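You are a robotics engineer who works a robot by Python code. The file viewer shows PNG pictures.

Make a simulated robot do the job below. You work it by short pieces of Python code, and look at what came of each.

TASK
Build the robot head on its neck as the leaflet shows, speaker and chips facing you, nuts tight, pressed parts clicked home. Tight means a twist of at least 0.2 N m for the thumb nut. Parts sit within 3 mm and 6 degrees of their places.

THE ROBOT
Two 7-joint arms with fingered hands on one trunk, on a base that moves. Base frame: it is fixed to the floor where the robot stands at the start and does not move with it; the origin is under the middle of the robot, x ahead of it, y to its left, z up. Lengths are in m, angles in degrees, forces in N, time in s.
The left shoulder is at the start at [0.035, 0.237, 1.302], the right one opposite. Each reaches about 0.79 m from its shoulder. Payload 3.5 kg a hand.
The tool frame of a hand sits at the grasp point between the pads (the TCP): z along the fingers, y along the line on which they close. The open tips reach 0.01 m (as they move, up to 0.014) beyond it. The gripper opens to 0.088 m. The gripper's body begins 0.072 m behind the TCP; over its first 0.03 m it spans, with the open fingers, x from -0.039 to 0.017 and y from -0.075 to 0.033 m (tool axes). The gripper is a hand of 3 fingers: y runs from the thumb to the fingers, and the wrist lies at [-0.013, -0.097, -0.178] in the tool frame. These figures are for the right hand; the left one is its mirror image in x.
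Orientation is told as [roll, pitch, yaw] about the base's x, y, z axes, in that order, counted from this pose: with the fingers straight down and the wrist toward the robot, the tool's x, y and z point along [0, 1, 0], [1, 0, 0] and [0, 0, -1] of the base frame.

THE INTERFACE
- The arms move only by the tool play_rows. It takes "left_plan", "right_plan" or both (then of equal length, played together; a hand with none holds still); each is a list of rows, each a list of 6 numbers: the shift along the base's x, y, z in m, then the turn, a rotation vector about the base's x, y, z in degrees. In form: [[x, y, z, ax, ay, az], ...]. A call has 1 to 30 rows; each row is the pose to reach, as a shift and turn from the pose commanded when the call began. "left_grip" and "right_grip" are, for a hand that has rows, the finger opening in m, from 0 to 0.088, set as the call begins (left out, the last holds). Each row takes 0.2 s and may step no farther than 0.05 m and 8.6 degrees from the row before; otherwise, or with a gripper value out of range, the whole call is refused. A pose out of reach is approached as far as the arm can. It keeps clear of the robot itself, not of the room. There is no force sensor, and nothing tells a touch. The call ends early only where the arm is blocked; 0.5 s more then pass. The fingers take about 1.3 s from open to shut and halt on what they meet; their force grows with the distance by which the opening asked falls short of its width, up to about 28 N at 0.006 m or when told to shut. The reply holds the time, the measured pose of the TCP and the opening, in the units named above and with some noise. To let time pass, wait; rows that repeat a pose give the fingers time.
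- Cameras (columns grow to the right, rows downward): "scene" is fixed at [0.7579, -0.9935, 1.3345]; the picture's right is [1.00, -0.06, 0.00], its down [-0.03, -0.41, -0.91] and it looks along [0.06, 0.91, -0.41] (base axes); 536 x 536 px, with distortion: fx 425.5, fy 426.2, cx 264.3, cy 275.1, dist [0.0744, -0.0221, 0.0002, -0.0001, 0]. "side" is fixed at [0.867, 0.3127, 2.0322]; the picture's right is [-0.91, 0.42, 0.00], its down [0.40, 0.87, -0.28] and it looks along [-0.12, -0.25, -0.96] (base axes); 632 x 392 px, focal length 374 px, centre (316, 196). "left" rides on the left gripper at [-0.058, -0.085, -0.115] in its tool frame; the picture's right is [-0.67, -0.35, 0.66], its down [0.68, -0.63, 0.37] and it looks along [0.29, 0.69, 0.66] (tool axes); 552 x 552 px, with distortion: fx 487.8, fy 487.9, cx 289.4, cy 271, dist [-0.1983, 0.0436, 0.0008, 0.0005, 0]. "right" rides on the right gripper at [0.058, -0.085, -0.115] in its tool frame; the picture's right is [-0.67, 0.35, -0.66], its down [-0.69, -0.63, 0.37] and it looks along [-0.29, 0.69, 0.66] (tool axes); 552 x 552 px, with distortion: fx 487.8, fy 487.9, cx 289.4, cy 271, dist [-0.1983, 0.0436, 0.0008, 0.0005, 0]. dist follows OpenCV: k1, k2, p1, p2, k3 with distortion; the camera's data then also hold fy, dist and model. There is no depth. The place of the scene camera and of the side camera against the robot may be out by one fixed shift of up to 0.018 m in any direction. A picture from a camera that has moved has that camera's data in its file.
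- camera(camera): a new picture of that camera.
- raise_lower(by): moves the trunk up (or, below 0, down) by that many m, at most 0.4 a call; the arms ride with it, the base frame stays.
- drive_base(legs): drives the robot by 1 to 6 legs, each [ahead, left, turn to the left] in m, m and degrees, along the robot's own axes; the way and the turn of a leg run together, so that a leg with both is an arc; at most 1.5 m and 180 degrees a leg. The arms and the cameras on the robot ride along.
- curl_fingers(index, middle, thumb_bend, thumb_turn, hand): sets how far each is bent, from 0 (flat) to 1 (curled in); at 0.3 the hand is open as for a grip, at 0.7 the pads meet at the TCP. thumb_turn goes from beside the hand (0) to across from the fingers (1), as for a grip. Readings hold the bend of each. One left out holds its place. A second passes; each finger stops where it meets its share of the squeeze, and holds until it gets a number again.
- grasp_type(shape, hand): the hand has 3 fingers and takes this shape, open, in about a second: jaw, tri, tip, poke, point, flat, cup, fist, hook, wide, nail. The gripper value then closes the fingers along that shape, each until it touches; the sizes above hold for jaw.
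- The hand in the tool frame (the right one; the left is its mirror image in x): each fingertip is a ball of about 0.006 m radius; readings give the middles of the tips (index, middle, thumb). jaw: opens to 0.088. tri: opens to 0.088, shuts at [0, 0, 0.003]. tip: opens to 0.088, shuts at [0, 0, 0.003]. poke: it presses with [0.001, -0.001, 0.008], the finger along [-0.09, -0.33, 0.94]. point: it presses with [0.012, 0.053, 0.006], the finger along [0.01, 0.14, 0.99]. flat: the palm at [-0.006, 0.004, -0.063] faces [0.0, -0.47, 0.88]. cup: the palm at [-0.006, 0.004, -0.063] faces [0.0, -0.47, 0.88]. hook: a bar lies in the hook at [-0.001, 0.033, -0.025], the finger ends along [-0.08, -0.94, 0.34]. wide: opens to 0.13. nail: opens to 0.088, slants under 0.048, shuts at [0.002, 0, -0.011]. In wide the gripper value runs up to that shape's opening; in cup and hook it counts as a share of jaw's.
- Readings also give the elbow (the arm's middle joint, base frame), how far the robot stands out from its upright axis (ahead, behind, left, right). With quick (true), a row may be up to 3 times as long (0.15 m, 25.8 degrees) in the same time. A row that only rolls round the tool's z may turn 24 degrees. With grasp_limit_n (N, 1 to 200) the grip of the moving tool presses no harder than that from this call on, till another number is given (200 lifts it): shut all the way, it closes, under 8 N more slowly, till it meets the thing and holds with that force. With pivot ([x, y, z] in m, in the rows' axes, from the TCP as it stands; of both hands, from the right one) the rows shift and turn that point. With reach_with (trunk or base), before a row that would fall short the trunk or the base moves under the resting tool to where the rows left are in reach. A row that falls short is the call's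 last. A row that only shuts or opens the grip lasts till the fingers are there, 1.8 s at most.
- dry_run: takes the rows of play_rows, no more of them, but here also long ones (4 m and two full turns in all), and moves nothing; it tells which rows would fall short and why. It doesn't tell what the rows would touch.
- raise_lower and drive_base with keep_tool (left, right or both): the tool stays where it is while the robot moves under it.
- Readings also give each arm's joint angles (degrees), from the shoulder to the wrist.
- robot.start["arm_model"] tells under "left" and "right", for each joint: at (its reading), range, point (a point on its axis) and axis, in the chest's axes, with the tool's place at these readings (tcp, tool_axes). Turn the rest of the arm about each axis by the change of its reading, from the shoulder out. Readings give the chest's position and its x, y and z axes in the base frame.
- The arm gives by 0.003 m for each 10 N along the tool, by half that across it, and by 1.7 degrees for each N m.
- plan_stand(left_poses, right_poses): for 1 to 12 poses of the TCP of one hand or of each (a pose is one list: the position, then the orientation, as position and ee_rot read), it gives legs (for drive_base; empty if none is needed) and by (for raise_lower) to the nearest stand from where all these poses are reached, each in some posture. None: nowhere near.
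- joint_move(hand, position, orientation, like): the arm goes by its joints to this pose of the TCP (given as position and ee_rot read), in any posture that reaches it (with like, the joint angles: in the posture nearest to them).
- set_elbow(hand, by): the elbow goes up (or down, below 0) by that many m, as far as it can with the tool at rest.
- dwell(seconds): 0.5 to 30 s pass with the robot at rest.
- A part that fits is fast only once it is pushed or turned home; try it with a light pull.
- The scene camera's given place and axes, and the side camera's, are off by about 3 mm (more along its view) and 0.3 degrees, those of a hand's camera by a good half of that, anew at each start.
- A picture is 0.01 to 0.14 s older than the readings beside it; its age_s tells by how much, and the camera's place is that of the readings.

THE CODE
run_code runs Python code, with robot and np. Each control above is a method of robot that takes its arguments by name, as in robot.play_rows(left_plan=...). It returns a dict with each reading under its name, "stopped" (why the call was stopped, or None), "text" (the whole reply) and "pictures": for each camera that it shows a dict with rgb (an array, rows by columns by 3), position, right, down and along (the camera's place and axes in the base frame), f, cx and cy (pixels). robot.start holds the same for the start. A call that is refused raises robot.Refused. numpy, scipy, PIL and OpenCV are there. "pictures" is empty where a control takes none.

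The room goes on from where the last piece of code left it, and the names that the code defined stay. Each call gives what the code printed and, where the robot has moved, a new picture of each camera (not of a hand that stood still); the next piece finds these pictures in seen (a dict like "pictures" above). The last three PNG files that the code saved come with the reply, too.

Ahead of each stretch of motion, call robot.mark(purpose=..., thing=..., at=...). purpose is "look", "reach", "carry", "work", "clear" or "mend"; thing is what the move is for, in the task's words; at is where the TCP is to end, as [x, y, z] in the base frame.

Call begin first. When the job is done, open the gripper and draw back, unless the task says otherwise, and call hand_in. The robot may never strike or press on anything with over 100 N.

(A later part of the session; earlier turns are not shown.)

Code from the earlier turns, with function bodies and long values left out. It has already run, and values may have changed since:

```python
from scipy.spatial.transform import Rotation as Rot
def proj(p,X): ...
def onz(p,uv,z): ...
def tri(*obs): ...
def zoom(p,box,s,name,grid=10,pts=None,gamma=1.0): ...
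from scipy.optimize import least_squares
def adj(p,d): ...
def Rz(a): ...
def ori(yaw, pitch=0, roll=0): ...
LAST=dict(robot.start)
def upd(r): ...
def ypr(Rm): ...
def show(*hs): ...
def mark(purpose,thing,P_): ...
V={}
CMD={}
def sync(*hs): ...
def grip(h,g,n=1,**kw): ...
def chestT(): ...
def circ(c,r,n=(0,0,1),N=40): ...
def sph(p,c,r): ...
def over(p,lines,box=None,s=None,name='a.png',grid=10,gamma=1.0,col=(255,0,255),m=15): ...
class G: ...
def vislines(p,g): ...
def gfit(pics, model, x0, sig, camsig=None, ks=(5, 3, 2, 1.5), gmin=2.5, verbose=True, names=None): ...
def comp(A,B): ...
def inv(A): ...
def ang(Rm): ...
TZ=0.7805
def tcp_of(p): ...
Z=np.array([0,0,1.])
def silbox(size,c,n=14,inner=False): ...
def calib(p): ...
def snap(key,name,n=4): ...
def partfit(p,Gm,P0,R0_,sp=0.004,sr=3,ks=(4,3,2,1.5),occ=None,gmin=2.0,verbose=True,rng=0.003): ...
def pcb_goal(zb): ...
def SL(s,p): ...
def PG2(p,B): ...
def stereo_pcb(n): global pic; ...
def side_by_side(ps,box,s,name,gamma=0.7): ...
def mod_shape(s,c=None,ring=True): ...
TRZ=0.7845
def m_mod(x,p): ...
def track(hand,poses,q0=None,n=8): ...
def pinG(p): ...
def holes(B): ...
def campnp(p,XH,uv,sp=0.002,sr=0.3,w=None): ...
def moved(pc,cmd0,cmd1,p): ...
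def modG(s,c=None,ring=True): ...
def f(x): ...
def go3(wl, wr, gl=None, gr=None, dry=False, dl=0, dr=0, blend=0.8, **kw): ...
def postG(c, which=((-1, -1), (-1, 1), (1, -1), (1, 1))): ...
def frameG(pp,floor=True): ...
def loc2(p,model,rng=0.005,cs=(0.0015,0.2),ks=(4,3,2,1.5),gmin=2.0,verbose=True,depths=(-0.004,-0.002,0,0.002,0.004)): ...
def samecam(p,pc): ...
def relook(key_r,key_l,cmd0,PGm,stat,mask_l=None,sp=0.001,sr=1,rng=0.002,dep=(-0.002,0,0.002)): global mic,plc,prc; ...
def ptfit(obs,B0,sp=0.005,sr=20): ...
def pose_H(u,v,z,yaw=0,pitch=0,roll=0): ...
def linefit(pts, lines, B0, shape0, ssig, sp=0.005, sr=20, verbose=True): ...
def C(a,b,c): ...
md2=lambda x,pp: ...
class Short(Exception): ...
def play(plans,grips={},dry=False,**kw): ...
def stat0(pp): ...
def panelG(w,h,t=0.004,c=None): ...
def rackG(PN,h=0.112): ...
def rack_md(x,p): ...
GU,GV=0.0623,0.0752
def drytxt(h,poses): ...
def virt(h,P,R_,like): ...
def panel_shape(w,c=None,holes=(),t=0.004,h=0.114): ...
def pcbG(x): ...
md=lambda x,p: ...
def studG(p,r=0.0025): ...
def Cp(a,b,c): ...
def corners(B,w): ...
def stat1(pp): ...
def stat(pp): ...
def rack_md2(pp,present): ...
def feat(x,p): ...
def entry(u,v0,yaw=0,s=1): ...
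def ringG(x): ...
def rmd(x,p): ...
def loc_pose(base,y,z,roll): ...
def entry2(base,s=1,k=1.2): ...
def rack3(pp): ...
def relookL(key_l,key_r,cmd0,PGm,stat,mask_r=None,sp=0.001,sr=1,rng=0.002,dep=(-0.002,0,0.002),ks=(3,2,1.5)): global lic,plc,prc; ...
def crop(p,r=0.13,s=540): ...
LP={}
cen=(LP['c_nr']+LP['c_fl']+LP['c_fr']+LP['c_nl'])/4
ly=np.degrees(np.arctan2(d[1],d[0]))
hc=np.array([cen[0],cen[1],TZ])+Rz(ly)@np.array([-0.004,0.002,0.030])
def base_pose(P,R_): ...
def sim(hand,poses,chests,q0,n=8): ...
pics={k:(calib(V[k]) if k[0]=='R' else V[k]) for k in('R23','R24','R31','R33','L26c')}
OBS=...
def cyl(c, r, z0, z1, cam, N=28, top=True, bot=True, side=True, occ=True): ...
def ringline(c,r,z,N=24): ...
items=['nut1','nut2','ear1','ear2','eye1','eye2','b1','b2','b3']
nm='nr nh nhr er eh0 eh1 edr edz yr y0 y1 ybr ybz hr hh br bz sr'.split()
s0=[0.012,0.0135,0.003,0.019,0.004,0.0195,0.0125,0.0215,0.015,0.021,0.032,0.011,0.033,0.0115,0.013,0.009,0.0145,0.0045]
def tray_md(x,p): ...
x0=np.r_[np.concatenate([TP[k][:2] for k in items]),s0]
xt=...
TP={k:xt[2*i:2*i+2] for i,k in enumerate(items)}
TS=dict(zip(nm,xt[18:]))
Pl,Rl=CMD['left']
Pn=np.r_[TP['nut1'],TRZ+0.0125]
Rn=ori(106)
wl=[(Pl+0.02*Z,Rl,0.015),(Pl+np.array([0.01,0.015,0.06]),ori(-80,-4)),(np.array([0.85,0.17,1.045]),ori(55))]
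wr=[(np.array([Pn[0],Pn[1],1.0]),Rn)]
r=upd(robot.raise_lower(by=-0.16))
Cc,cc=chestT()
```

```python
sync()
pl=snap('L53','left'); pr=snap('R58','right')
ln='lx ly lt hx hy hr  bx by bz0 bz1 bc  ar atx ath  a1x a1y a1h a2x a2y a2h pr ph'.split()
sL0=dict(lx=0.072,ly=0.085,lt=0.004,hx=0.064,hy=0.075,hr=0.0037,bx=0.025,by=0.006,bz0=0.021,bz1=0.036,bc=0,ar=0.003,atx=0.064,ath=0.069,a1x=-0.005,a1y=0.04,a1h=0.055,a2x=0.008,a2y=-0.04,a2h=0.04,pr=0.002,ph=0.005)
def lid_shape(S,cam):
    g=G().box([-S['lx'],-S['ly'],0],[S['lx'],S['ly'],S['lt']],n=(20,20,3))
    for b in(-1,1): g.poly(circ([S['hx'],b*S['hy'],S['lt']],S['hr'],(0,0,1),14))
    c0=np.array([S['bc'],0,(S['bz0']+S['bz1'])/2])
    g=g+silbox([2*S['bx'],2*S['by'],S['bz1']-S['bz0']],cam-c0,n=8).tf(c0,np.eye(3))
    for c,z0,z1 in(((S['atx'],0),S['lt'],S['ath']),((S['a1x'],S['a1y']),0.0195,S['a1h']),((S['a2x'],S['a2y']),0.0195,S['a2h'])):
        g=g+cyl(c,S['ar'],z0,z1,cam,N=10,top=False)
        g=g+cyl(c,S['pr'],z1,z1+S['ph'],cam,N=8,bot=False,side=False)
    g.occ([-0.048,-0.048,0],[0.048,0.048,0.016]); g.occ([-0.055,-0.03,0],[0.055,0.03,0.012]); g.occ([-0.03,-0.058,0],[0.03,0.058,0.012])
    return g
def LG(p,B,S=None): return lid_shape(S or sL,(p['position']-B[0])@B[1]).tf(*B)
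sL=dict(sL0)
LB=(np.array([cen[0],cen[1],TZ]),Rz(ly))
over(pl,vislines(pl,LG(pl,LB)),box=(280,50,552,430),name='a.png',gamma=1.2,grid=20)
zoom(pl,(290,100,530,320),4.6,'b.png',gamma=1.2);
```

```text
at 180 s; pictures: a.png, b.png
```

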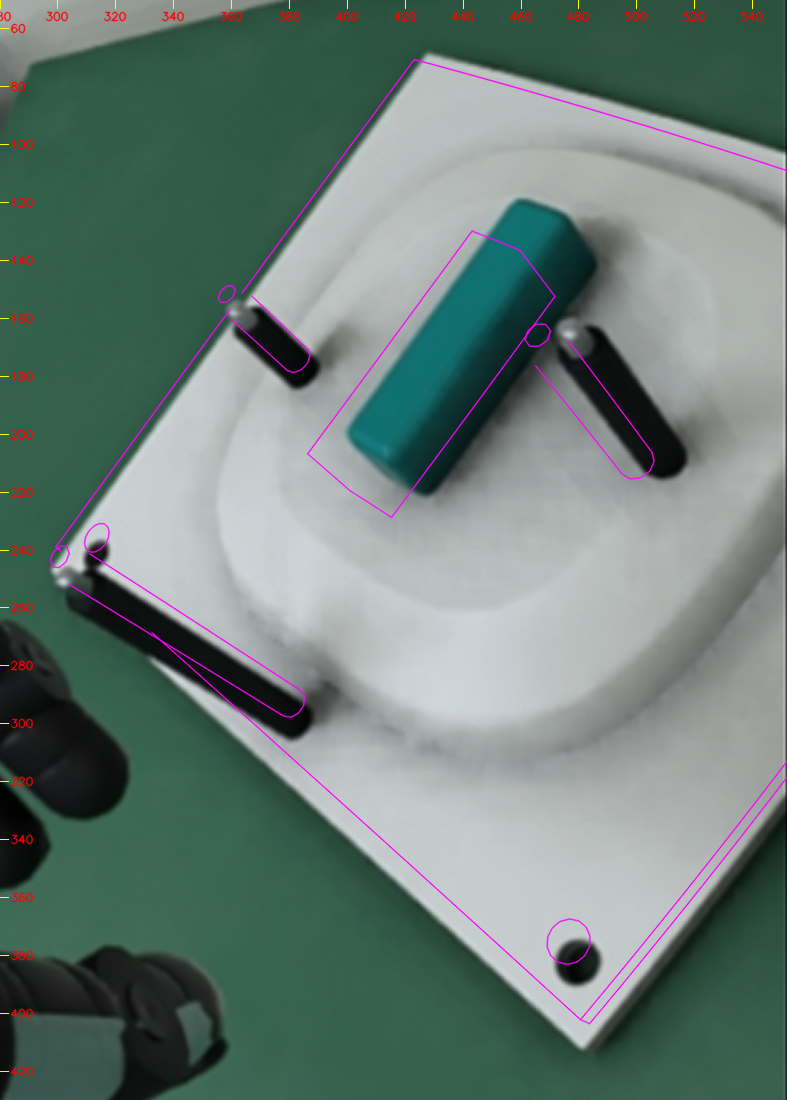

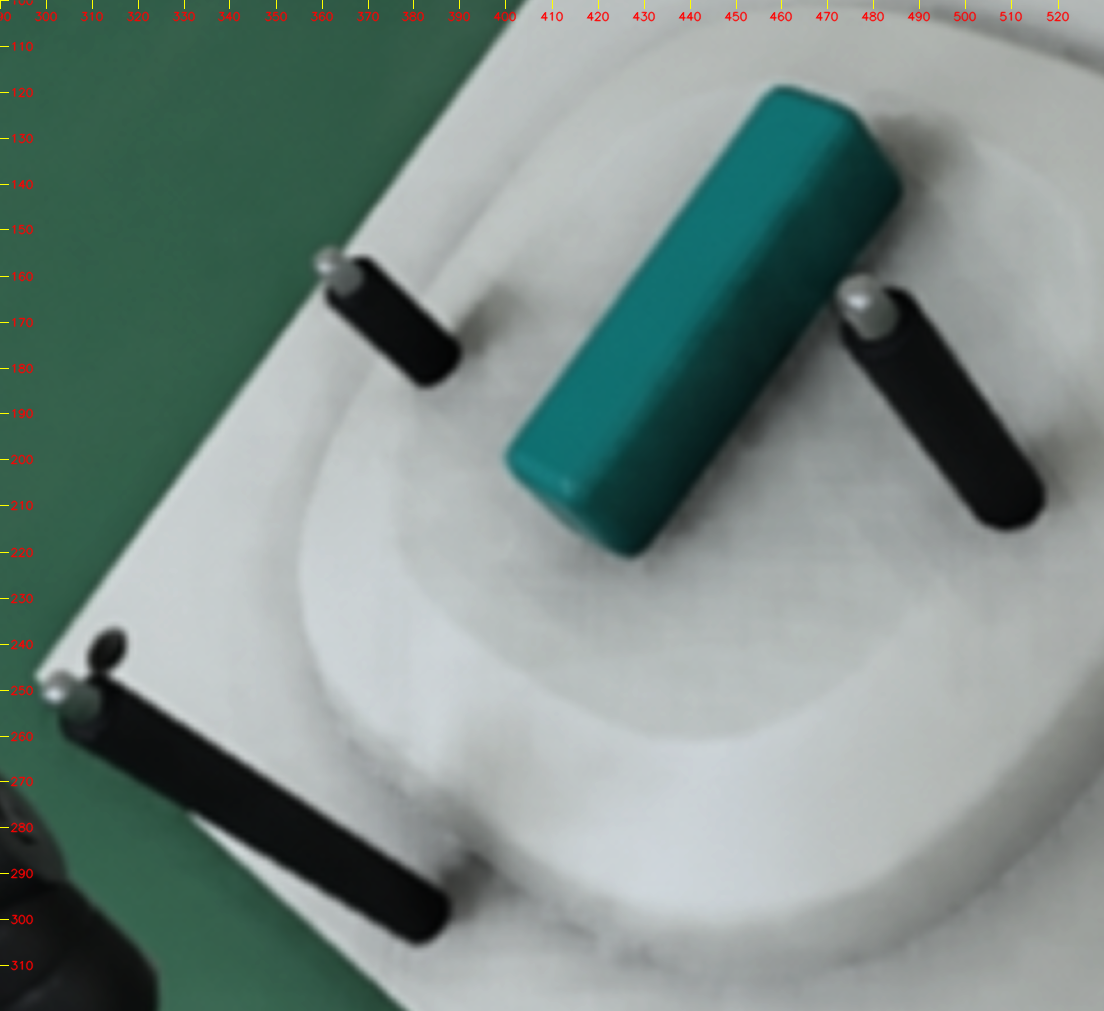

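```python
import inspect
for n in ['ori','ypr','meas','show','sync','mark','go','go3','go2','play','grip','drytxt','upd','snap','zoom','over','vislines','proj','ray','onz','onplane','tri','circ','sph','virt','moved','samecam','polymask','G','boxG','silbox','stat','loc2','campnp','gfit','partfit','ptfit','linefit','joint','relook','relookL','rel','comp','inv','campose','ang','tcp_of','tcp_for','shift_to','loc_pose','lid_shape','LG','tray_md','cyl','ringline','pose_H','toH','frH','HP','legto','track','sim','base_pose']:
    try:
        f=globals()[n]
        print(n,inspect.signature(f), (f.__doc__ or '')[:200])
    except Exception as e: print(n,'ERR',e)
print(sL)
print(LB)
zoom(V['L53'],(250,20,552,440),2.5,'a.png')
```

```text
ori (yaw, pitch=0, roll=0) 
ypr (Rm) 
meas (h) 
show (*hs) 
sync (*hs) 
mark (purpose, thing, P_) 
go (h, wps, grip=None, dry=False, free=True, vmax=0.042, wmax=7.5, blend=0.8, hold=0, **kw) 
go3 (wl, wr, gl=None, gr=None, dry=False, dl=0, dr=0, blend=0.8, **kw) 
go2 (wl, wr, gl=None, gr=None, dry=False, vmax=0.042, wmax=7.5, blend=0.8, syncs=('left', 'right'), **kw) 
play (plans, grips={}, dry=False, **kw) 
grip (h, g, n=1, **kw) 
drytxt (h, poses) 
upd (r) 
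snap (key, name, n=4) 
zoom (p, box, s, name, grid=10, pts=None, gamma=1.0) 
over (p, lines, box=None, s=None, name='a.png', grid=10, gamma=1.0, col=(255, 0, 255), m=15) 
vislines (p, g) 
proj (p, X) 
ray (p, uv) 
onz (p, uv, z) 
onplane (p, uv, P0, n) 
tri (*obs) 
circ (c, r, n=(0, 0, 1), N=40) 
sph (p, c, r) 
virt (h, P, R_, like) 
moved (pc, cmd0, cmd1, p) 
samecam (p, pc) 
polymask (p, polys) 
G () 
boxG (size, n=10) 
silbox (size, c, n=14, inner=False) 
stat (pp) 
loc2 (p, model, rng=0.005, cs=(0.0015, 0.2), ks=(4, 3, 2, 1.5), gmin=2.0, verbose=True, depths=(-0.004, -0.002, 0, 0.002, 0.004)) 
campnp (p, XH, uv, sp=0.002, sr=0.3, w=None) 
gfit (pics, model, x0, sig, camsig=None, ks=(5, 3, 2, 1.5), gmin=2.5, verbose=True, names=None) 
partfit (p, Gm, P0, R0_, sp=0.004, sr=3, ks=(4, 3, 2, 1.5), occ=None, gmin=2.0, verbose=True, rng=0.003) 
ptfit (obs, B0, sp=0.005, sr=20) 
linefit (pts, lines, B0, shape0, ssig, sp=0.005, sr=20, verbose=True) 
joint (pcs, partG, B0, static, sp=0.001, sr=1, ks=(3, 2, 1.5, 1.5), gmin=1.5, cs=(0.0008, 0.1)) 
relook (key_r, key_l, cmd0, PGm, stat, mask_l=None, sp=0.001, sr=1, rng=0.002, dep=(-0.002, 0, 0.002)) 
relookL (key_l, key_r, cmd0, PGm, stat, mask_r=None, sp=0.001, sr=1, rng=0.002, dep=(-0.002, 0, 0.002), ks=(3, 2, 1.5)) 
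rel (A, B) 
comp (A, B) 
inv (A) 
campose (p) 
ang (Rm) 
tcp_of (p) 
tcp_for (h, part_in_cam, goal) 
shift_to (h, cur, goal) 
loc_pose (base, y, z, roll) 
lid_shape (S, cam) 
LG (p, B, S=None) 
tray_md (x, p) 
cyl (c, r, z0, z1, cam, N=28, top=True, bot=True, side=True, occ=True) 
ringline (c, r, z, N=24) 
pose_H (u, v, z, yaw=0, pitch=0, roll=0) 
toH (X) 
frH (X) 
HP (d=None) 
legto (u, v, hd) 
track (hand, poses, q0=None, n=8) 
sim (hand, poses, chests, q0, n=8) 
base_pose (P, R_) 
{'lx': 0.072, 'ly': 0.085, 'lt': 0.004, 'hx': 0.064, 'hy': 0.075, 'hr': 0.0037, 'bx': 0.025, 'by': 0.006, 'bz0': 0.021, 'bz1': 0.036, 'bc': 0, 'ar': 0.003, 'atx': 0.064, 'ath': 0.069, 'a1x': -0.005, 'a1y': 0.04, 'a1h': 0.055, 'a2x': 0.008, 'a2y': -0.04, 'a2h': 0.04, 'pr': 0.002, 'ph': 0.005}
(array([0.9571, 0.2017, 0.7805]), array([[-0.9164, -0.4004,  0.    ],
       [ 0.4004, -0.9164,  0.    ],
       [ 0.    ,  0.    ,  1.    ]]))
at 180 s; pictures: a.png
```

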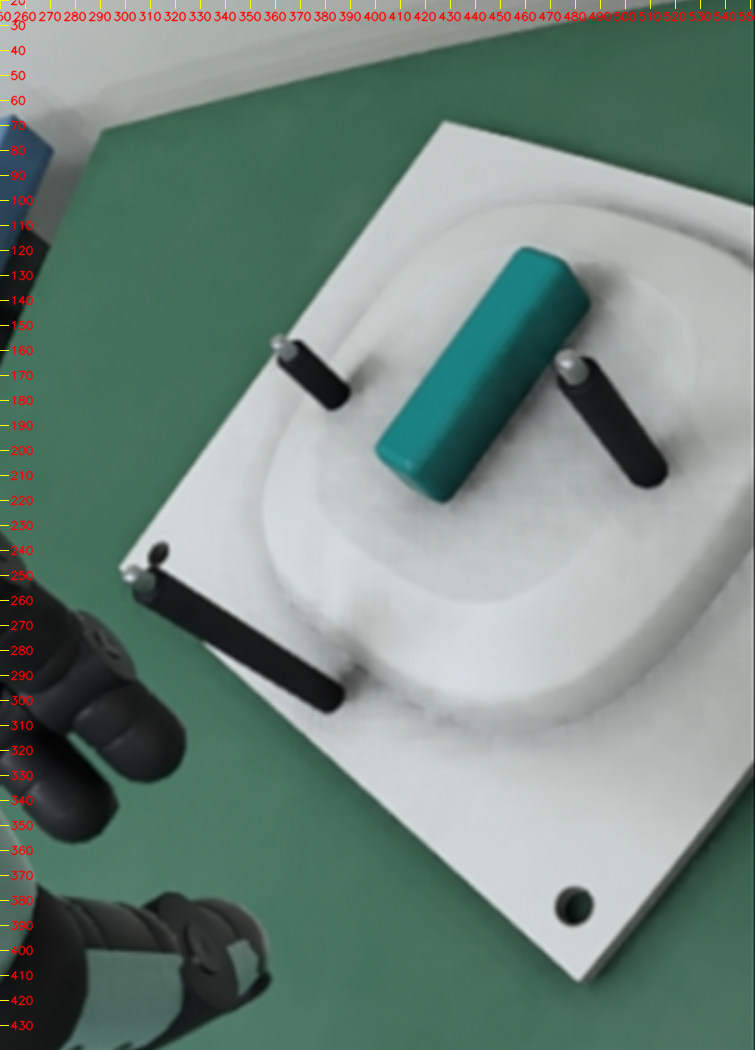

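```python
print(LP)
pl=V['L53']
over(pl,vislines(pl,LG(pl,LB)),box=(280,40,552,440),name='a.png')
for k,nmf in(('R48c','b.png'),('L15','c.png')):
    p=V[k]; print(k,p['position'])
    over(p,vislines(p,LG(p,LB)),name=nmf)
```

```text
{'c_nr': array([0.8523, 0.1524, 0.7832]), 'c_fr': array([0.995 , 0.0938, 0.7812]), 'c_fl': array([1.0589, 0.2486, 0.7852]), 'hole_r': array([0.8648, 0.1577, 0.7841]), 'ar_base': array([0.9465, 0.1606, 0.7993]), 'ar_top': array([0.9429, 0.1613, 0.8399]), 'al_base': array([0.9636, 0.2405, 0.8003]), 'al_top': array([0.9644, 0.2417, 0.8248]), 'at_base': array([0.8945, 0.2269, 0.785 ]), 'at_top': array([0.8952, 0.227 , 0.8548]), 'h_ntr': array([0.9358, 0.2034, 0.8155]), 'h_ntl': array([0.9408, 0.2126, 0.8156]), 'h_nbr': array([0.9347, 0.2023, 0.8013]), 'h_ftr': array([0.9796, 0.1824, 0.8163]), 'c_nl': array([0.9224, 0.312 , 0.7832]), 'hole_l': array([0.9266, 0.2978, 0.7832])}
R48c [0.5433 0.0904 1.0254]
L15 [0.4645 0.2594 0.9101]
at 180 s; pictures: a.png, b.png, c.png
```

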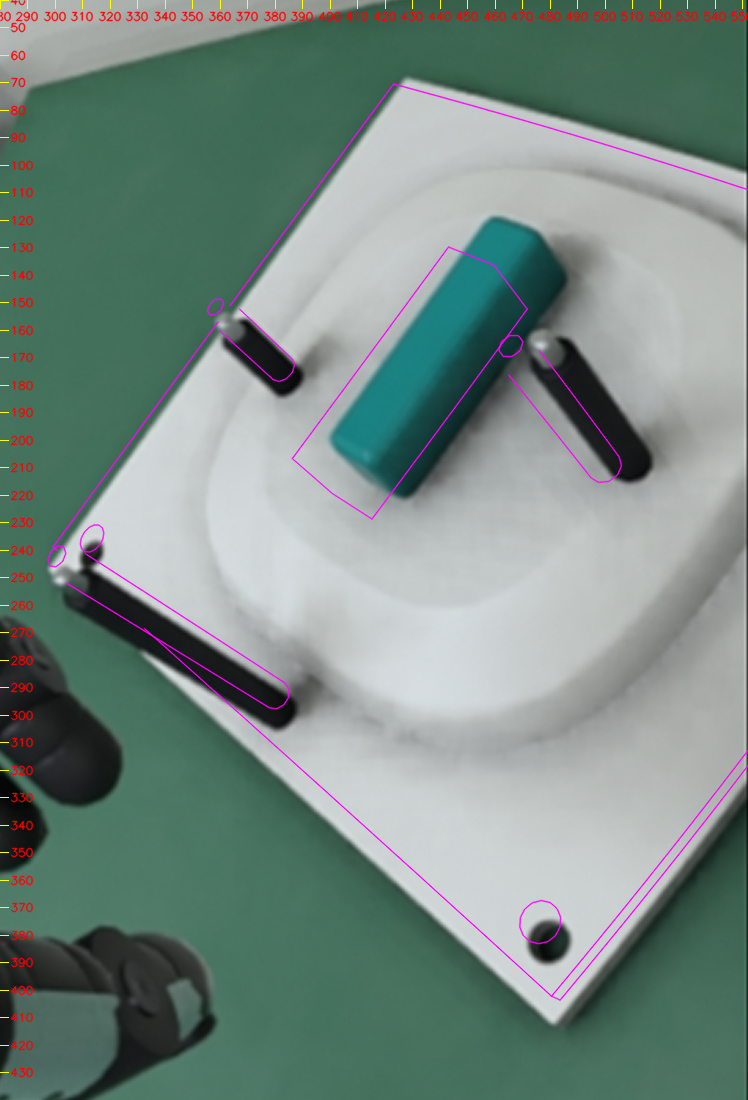

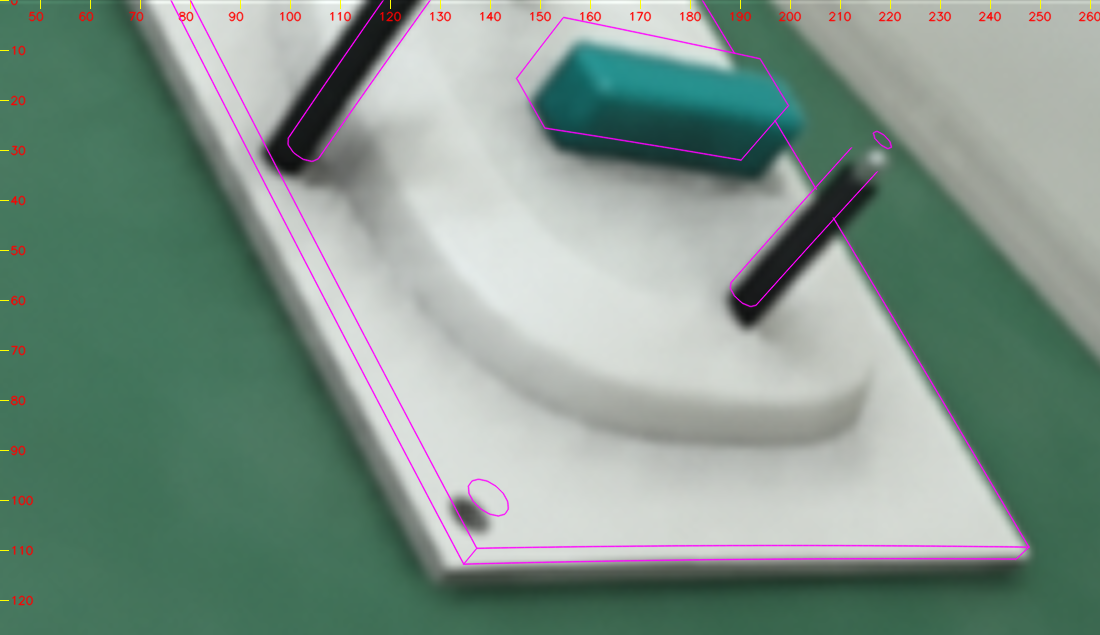

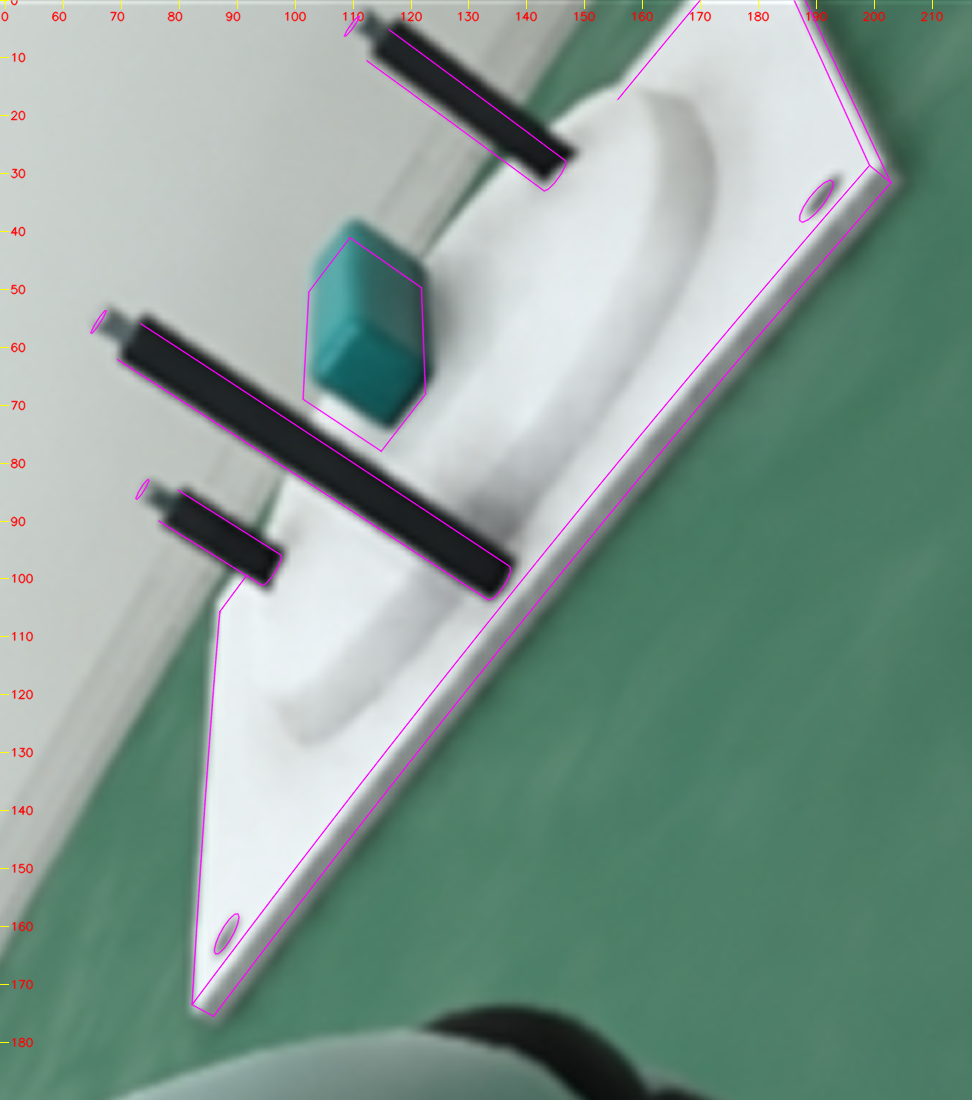

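```python
pA,pB,pC=V['L53'],V['R48c'],V['L15']
keys=['lx','ly','lt','hx','bx','by','bz0','bz1','bc','bcy','atx','ath','a1x','a1y','a1h','a2x','a2y','a2h','dz']
S0=dict(sL); S0.update(bcy=0.0,dz=0.0195,hy=GV)
def feats(S):
    t=S['lt'];b=S['bc'];by=S['bcy']
    return dict(cfl=(-S['lx'],-S['ly'],t),cnl=(S['lx'],-S['ly'],t),cnr=(S['lx'],S['ly'],t),cfr=(-S['lx'],S['ly'],t),hl=(S['hx'],-S['hy'],t),hr=(S['hx'],S['hy'],t),
      tb=(S['atx'],0,t),tt=(S['atx'],0,S['ath']+S['ph']),b1=(S['a1x'],S['a1y'],S['dz']),t1=(S['a1x'],S['a1y'],S['a1h']+S['ph']),b2=(S['a2x'],S['a2y'],S['dz']),t2=(S['a2x'],S['a2y'],S['a2h']+S['ph']),
      ntl=(b+S['bx'],by-S['by'],S['bz1']),ntr=(b+S['bx'],by+S['by'],S['bz1']),ftl=(b-S['bx'],by-S['by'],S['bz1']),ftr=(b-S['bx'],by+S['by'],S['bz1']),nbr=(b+S['bx'],by+S['by'],S['bz0']),nbl=(b+S['bx'],by-S['by'],S['bz0']),fbr=(b-S['bx'],by+S['by'],S['bz0']))
obs=[dict(cfl=(428,68),cnl=(297.5,247),cnr=(482,412),hl=(313.5,241),hr=(479.5,382),tt=(302.5,250),t2=(361.5,157),t1=(477,165),tb=(382,299),b2=(384,178),b1=(510,207),ntl=(399.5,199),ntr=(414,206),ftl=(460,118),ftr=(475,124),nbr=(427,221.5),fbr=(486.5,141)),
 dict(cnr=(131,113.5),cfr=(248,109.5),hr=(136,103),tb=(99.5,32),b1=(191,62),t1=(217.5,31.5),ntr=(163,17),ntl=(158,8.5),ftr=(202,22),nbr=(153.5,29.5),nbl=(149,21.5)),
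 dict(cnl=(82,174),cnr=(201,27.5),cfl=(86.5,104),hl=(88.5,161),hr=(191.5,33),tb=(135.5,100.5),tt=(67,55),b2=(96.5,99),t2=(74.5,84.5),b1=(146,28.5),t1=(111.5,3),ntl=(103.5,64.5),ntr=(110.5,55.5),nbr=(123,65),nbl=(116,74),ftr=(110.5,38))]
def unpack(y):
    S=dict(S0); 
    for i,k in enumerate(keys): S[k]=S0[k]+y[i]*0.004
    j=len(keys); B=(LB[0]+np.r_[y[j:j+2]*0.006,0],Rot.from_euler('z',y[j+2]*3,degrees=True).as_matrix()@LB[1]); j+=3
    cs=[adj(p,y[j+6*i:j+6*i+6]*np.r_[[s]*3,[np.radians(a)]*3]) for i,(p,s,a) in enumerate(((pA,0.0015,0.15),(pB,0.004,0.3),(pC,0.004,0.3)))]
    return S,B,cs
def f(y):
    S,B,cs=unpack(y); F=feats(S); r=[]
    for c,o in zip(cs,obs):
        X=np.array([F[k] for k in o])@B[1].T+B[0]; r+=list(((proj(c,X)-np.array(list(o.values())))/0.7).ravel())
    return np.r_[r,y]
s=least_squares(f,np.zeros(len(keys)+3+18),loss='soft_l1',f_scale=1.5)
S1,LB1,csl=unpack(s.x); print({k:round(v,4) for k,v in S1.items()}); print(LB1[0],ang(LB1[1])); print((s.fun[:-len(s.x)]*0.7).round(1)); print(s.x[-18:].round(1))
sL.update(S1)
over(csl[0],vislines(csl[0],LG(csl[0],LB1)),box=(280,40,552,440),name='a.png')
```

```text
{'lx': np.float64(0.0759), 'ly': np.float64(0.085), 'lt': np.float64(0.0041), 'hx': np.float64(0.066), 'hy': 0.0752, 'hr': 0.0037, 'bx': np.float64(0.0262), 'by': np.float64(0.0053), 'bz0': np.float64(0.0197), 'bz1': np.float64(0.0351), 'bc': np.float64(-0.0085), 'ar': 0.003, 'atx': np.float64(0.0662), 'ath': np.float64(0.0685), 'a1x': np.float64(-0.0079), 'a1y': np.float64(0.0405), 'a1h': np.float64(0.0536), 'a2x': np.float64(0.0091), 'a2y': np.float64(-0.0405), 'a2h': np.float64(0.0384), 'pr': 0.002, 'ph': 0.005, 'bcy': np.float64(0.0002), 'dz': np.float64(0.019)}
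[0.9562 0.1997 0.7805] [156.95   0.     0.  ]
[-0.2 -0.1  0.3 -0.4 -0.6  0.3  0.   0.1  0.4  0.2  0.1 -0.2 -0.4 -0.3  0.4 -0.9 -0.  -0.1  0.4  0.3 -0.5  0.8  0.9  0.4 -0.2  1.2 -0.7  0.3 -0.5
 -0.3  1.  -0.8 -0.3 -0.5  1.1 -0.5  0.   0.6  0.2 -0.2 -1.3  0.3 -0.4 -0.4 -0.1  0.3  0.1  0.1 -0.1 -0.2  1.1  2.1 -0.  -0.2 -0.6 -0.9  0.2  0.5
 -0.2  0.2  0.1 -0.  -0.3  0.3 -0.3  0.2  0.4 -0.5  0.1 -0.3 -0.3 -0.5  0.3  0.6 -0.3 -0.3  0.3 -0.1 -0.3  0.  -0.5  0.2  0.6  0.1  0.9 -0.3 -0.4
 -0. ]
[ 0.   0.3  0.3 -0.  -0.3  0.2  0.2 -0.3  0.9  0.1  0.5 -0.5 -0.1 -0.2 -0.1 -0.5  0.1 -0.1]
at 180 s; pictures: a.png
```

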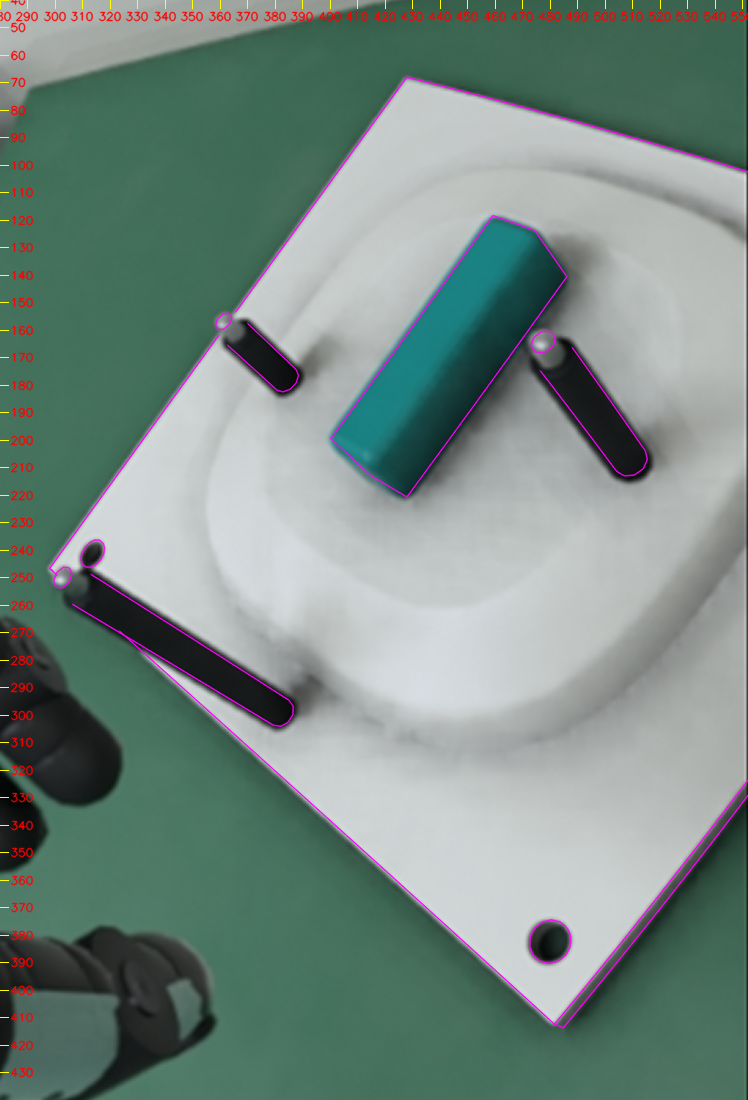

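```python
sL.update(hx=0.066,atx=0.066,lx=0.076,ly=0.085,lt=0.004,ar=0.0035)
kk=['lx','ly','hx','hr','bx','by','bz1','bc','ar','atx','ath','a1x','a1y','a1h','a2x','a2y','a2h']
def md(x,p):
    S=dict(sL); S.update(zip(kk,x[3:])); B=(LB1[0]+np.r_[x[:2],0],Rot.from_euler('z',x[2],degrees=True).as_matrix()@LB1[1]); return LG(p,B,S)
x0=np.r_[0,0,0,[sL[k] for k in kk]]; sg=np.r_[0.002,0.002,0.5,[0.0006]*len(kk)]
x,cs2=gfit(csl,md,x0,sg,camsig=[(0.0007,0.1),(0.002,0.2),(0.002,0.2)],ks=(2,1.5,1.5),names=['u','v','yaw']+kk)
sL.update(zip(kk,x[3:])); LB2=(LB1[0]+np.r_[x[:2],0],Rot.from_euler('z',x[2],degrees=True).as_matrix()@LB1[1])
print(LB2[0],ang(LB2[1]), (cs2[0]['position']-V['L53']['position'])*1000)
over(cs2[0],vislines(cs2[0],LG(cs2[0],LB2)),box=(280,40,552,440),name='a.png')
pr=V['R58']; print(TS); print(LAST['left_fingertips'],LAST['right_fingertips'])
over(pr,vislines(pr,stat(pr)+cyl(TP['nut1'],0.0125,TRZ+0.004,TRZ+0.014,pr['position'])),box=(0,0,552,552),name='b.png',gamma=0.8)
over(pr,vislines(pr,cyl(TP['nut1'],0.0125,TRZ+0.004,TRZ+0.014,pr['position'])+ringline(TP['nut1'],0.003,TRZ+0.014)),box=(140,350,260,470),name='c.png',gamma=0.7)
```

```text
u=0.0001(0.0007)  v=0.0003(0.0007)  yaw=-0.0135(0.0882)  lx=0.0763(0.0001)  ly=0.0854(0.0001)  hx=0.0662(0.0001)  hr=0.0035(0.0001)  bx=0.0268(0.0001)  by=0.0059(0.0001)  bz1=0.0351(0.0001)  bc=-0.0085(0.0001)  ar=0.0036(0.0000)  atx=0.0661(0.0001)  ath=0.0687(0.0002)  a1x=-0.0081(0.0001)  a1y=0.0400(0.0001)  a1h=0.0539(0.0002)  a2x=0.0089(0.0001)  a2y=-0.0402(0.0002)  a2h=0.0388(0.0002)
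[(200, 0.13), (158, 0.21), (215, 0.14)]
  cam 0 [-0.3  0.1  0.6] [-0.08 -0.05 -0.04]
  cam 1 [ 0.7 -0.3 -1.6] [ 0.07 -0.18  0.13]
  cam 2 [ 1.5 -0.4  1.6] [0.06 0.21 0.05]
[0.9562 0.1999 0.7805] [156.93   0.     0.  ] [-0.2438  0.4429  1.0808]
{'nr': np.float64(0.012526761810111316), 'nh': np.float64(0.013890877284783628), 'nhr': np.float64(0.0029307274929285007), 'er': np.float64(0.019665936311985995), 'eh0': np.float64(0.008336224824542972), 'eh1': np.float64(0.019092793341299995), 'edr': np.float64(0.013140514445400231), 'edz': np.float64(0.02127256511697389), 'yr': np.float64(0.016431958655695203), 'y0': np.float64(0.021401545707201687), 'y1': np.float64(0.032117842835489074), 'ybr': np.float64(0.012054947762284319), 'ybz': np.float64(0.03342129369943149), 'hr': np.float64(0.013827273314861138), 'hh': np.float64(0.012999994984706576), 'br': np.float64(0.009437095181732417), 'bz': np.float64(0.014727653186905736), 'sr': np.float64(0.005184203180863352)}
[[-0.0047, 0.0153, 0.0033], [0.0089, 0.015, 0.0037], [-0.0004, -0.0169, 0.0018]] [[0.0053, 0.0237, 0.0032], [-0.0093, 0.0234, 0.0027], [0.0005, -0.024, 0.0022]]
at 180 s; pictures: a.png, b.png, c.png
```

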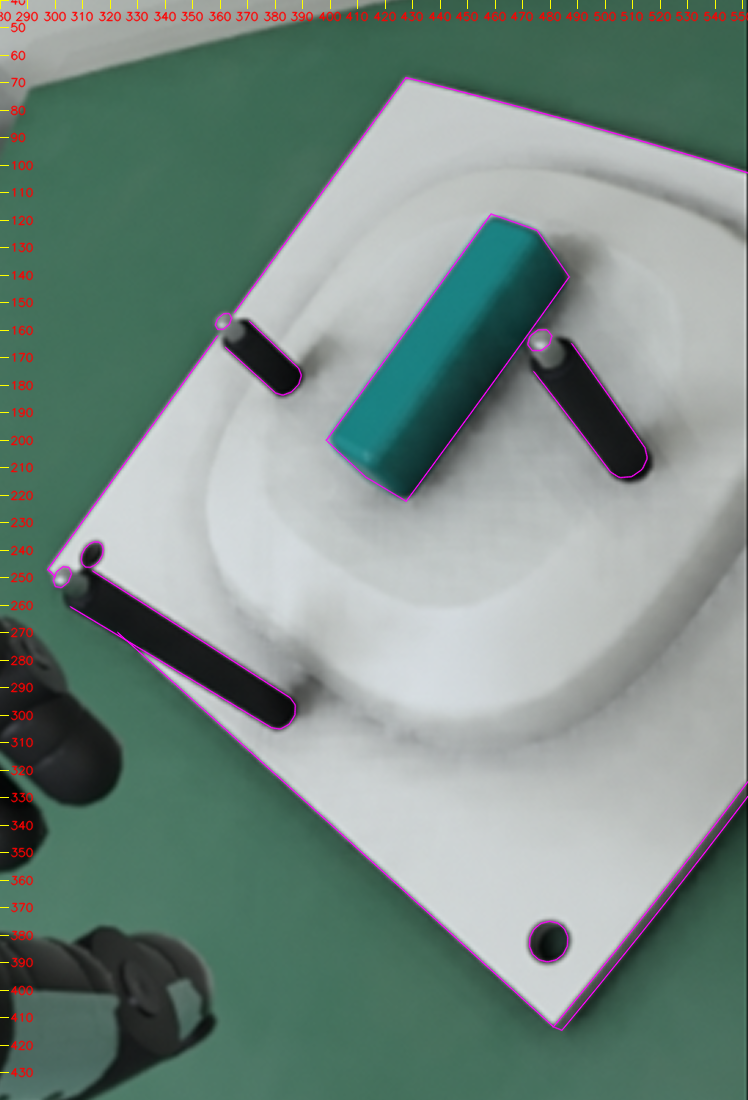

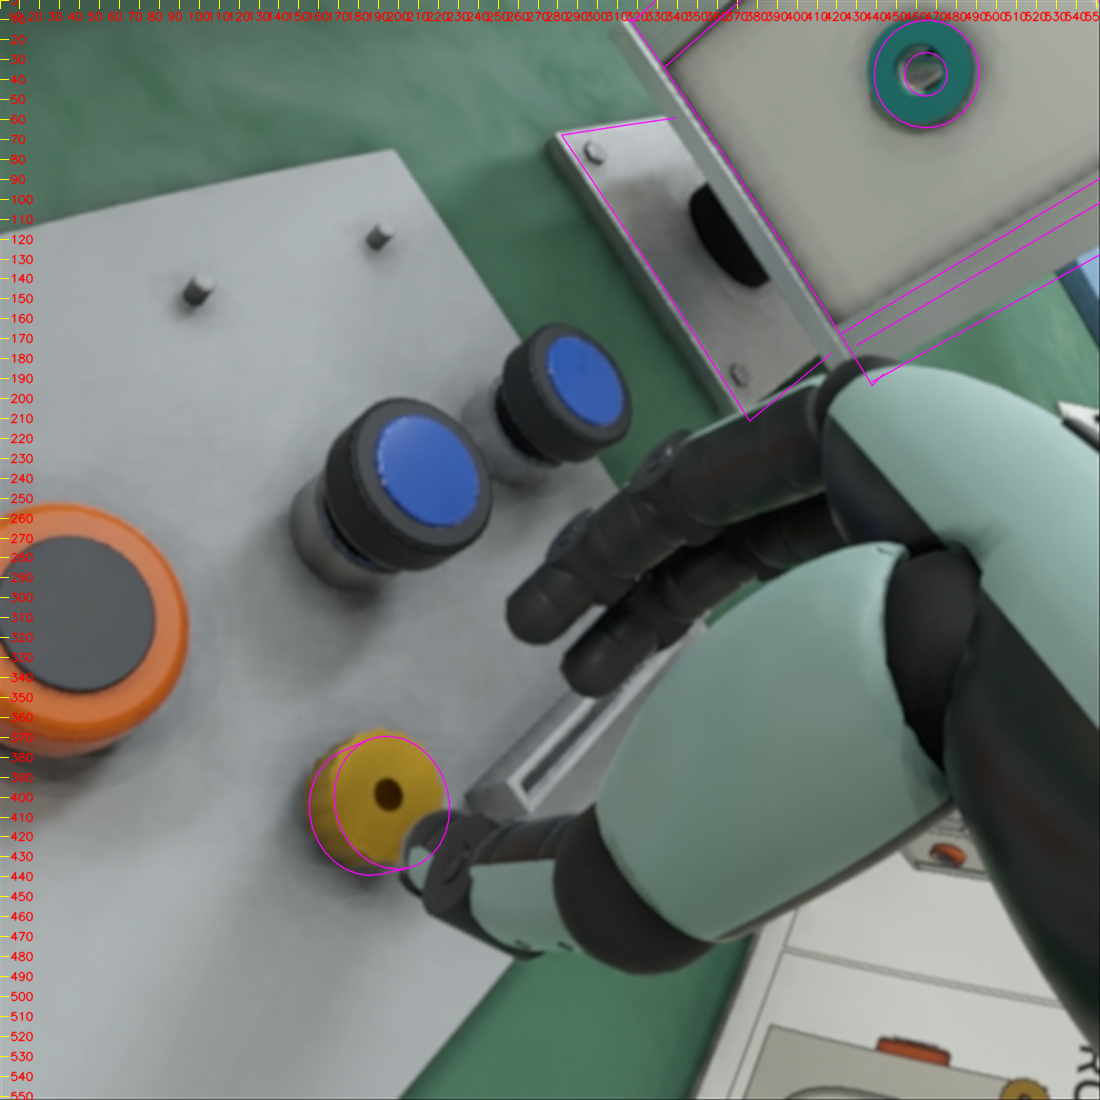

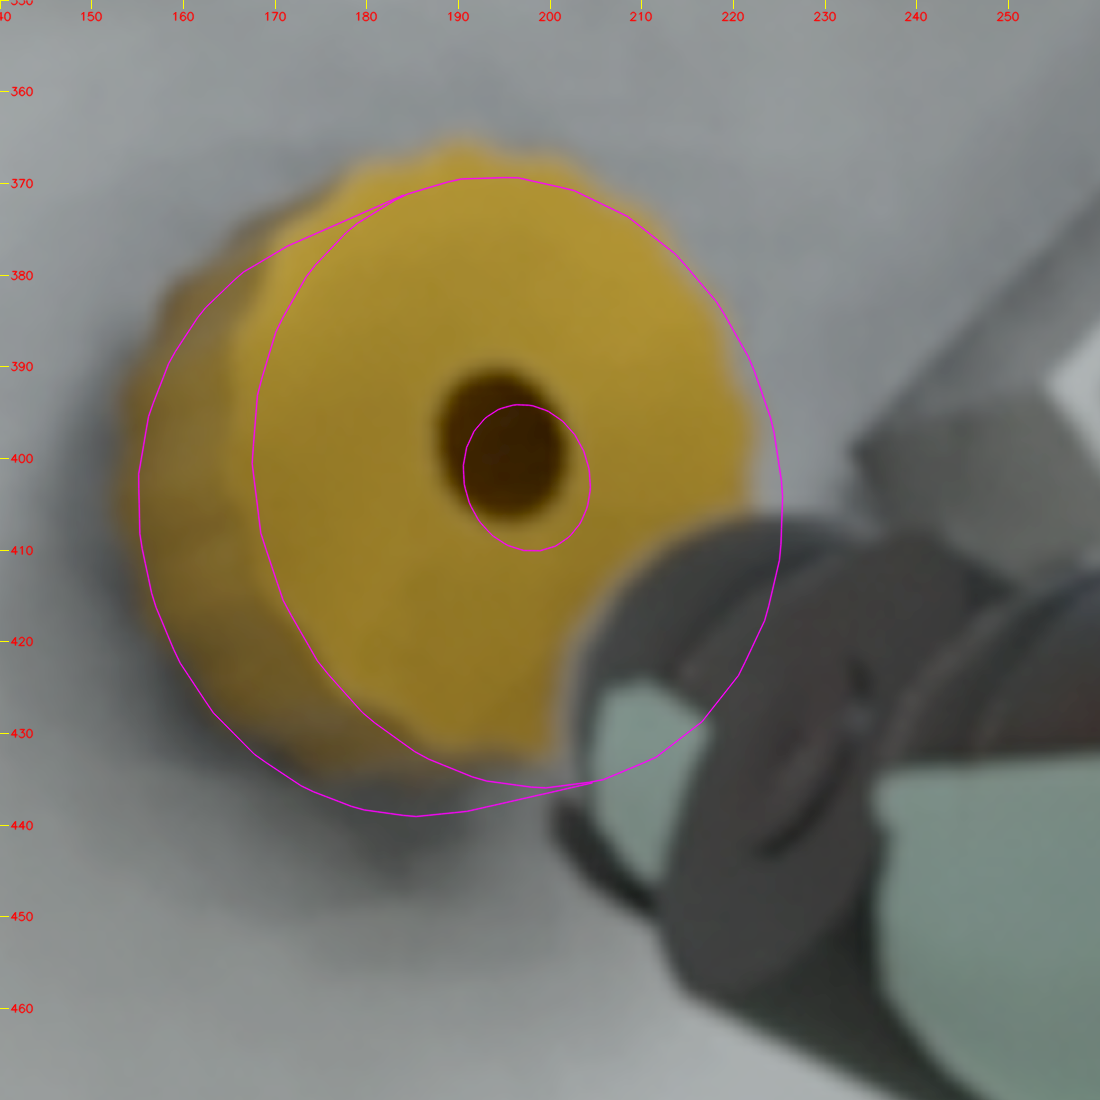

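```python
pr=V['R58']; pl=cs2[0]
prl=loc2(pr,stat,rng=0.003)
for nm_,p_ in(('raw',pr),('loc',prl)):
    print(nm_,onz(p_,[(194.7,398.4)],TRZ+0.014), tcp_of(p_)[0], ypr(tcp_of(p_)[1]))
print('CMD r',CMD['right'][0],ypr(CMD['right'][1]))
print('CMD l',CMD['left'][0],ypr(CMD['left'][1]), tcp_of(pl)[0],ypr(tcp_of(pl)[1]))
def nutG(cam,r=0.0125): return cyl((0,0),r,0.004,0.014,cam)+ringline((0,0),0.003,0.014,14)
nP,nR=partfit(prl,nutG,np.r_[onz(prl,[(194.7,398.4)],TRZ+0.014)[0][:2],TRZ],np.eye(3),sp=(0.002,0.002,0.002),sr=0.01,rng=0)
print(nP)
```

```text
right cam shift [ 1.9 -0.3 -0.7] in tool [-1.8 -0.8  0.7] rot [ 0.09  0.34 -0.08] score 0.81
raw [[ 0.7267 -0.4676  0.7985]] [ 0.7251 -0.4667  0.8411] [106.4425   0.0071   0.2196]
loc [[ 0.7291 -0.467   0.7985]] [ 0.7273 -0.4663  0.841 ] [106.4307  -0.2639  -0.0155]
CMD r [ 0.7262 -0.4648  0.8412] [106.4   0.    0.2]
CMD l [0.8492 0.1697 0.8879] [55.  -0.3  0.1] [0.8489 0.1692 0.889 ] [55.0807 -0.0897  0.0381]
fit [ 0.0006  0.0014 -0.0024  0.      0.0001 -0.    ] sd [0.0001 0.0003 0.0005 0.01   0.01   0.01  ]
[(59, 0.31)]
[ 0.7296 -0.4657  0.7821]
at 180 s; pictures: none, as the robot has not moved
```

```python
Dl=comp(CMD['left'],inv(tcp_of(pl)))
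lyaw=ang(LB2[1])[0]-90
Pl=LB2[0]+LB2[1]@np.array([-0.002,0,0.0315])+(CMD['left'][0]-tcp_of(pl)[0]); Rl=ori(lyaw-0.08,-0.2,0.05)
Pn=np.array([0.727,-0.4658,TRZ+0.0127]); Rn=CMD['right'][1]
wl=[(Pl+np.array([-0.012,-0.004,0.06]),Rl),(Pl+np.array([0,0,0.035]),Rl,0.03),(Pl,Rl,0.014)]
wr=[(Pn+np.array([0,0,0.02]),Rn,0.02),(Pn,Rn,0.012)]
print(Pl)
r=go3(wl,wr,dry=True,dr=3); print(r['text'][:300]); assert 'every row' in r['text']
mark('reach','lid and thumb nut',Pl)
r=go3(wl,wr,dr=3)
pl2=snap('L54','left'); pr2=snap('R59','right')
plm=moved(pl,V['L53']['cmd'],CMD['left'],pl2)
over(plm,vislines(plm,LG(plm,LB2)),box=(0,0,552,552),name='a.png',gamma=0.8)
zoom(pr2,(180,220,420,460),4,'b.png',gamma=0.7)
```

```text
[0.9583 0.1997 0.8109]
every row is in reach
left fingertips at the last pose, as now bent (base frame): [[0.87, 0.478, 0.804], [0.856, 0.481, 0.805], [0.861, 0.447, 0.806]]
right fingertips at the last pose, as now bent (base frame): [[0.814, -0.224, 0.793], [0.826, -0.216, 0.793], [0.844, -0.261, 0.794]]
every row is in reach
left fingertips at the last pose, as now bent (base frame): [[0.87, 0.478, 0.804], [0.856, 0.481, 0.805], [0.861, 0.447, 0.806]]
right fingertips at the last pose, as now bent (base frame): [[0.814, -0.224, 0.793], [0.826, -0.216, 0.793], [0.844, -0.261, 0.794]]
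8 rows
left [0.9607 0.1987 0.8104] ypr [67.  -0.1  0.2] open 0.0191 q [101.6, 44.1, -68.7, 33.9, 81.6, -100.0, 110.7] elb [0.62  0.142 0.99 ]
right [ 0.7271 -0.4678  0.7955] ypr [106.4  -0.1   0.4] open 0.0354 q [63.3, 73.3, -31.8, 91.1, 151.7, -109.6, -39.4] elb [ 0.501 -0.669  0.938]
t 182.4 base [ 0.1955 -0.1846] 0.6 chest [ 0.2757 -0.1857  0.9923]
at 182 s; pictures: scene, right, left, side, a.png, b.png
```

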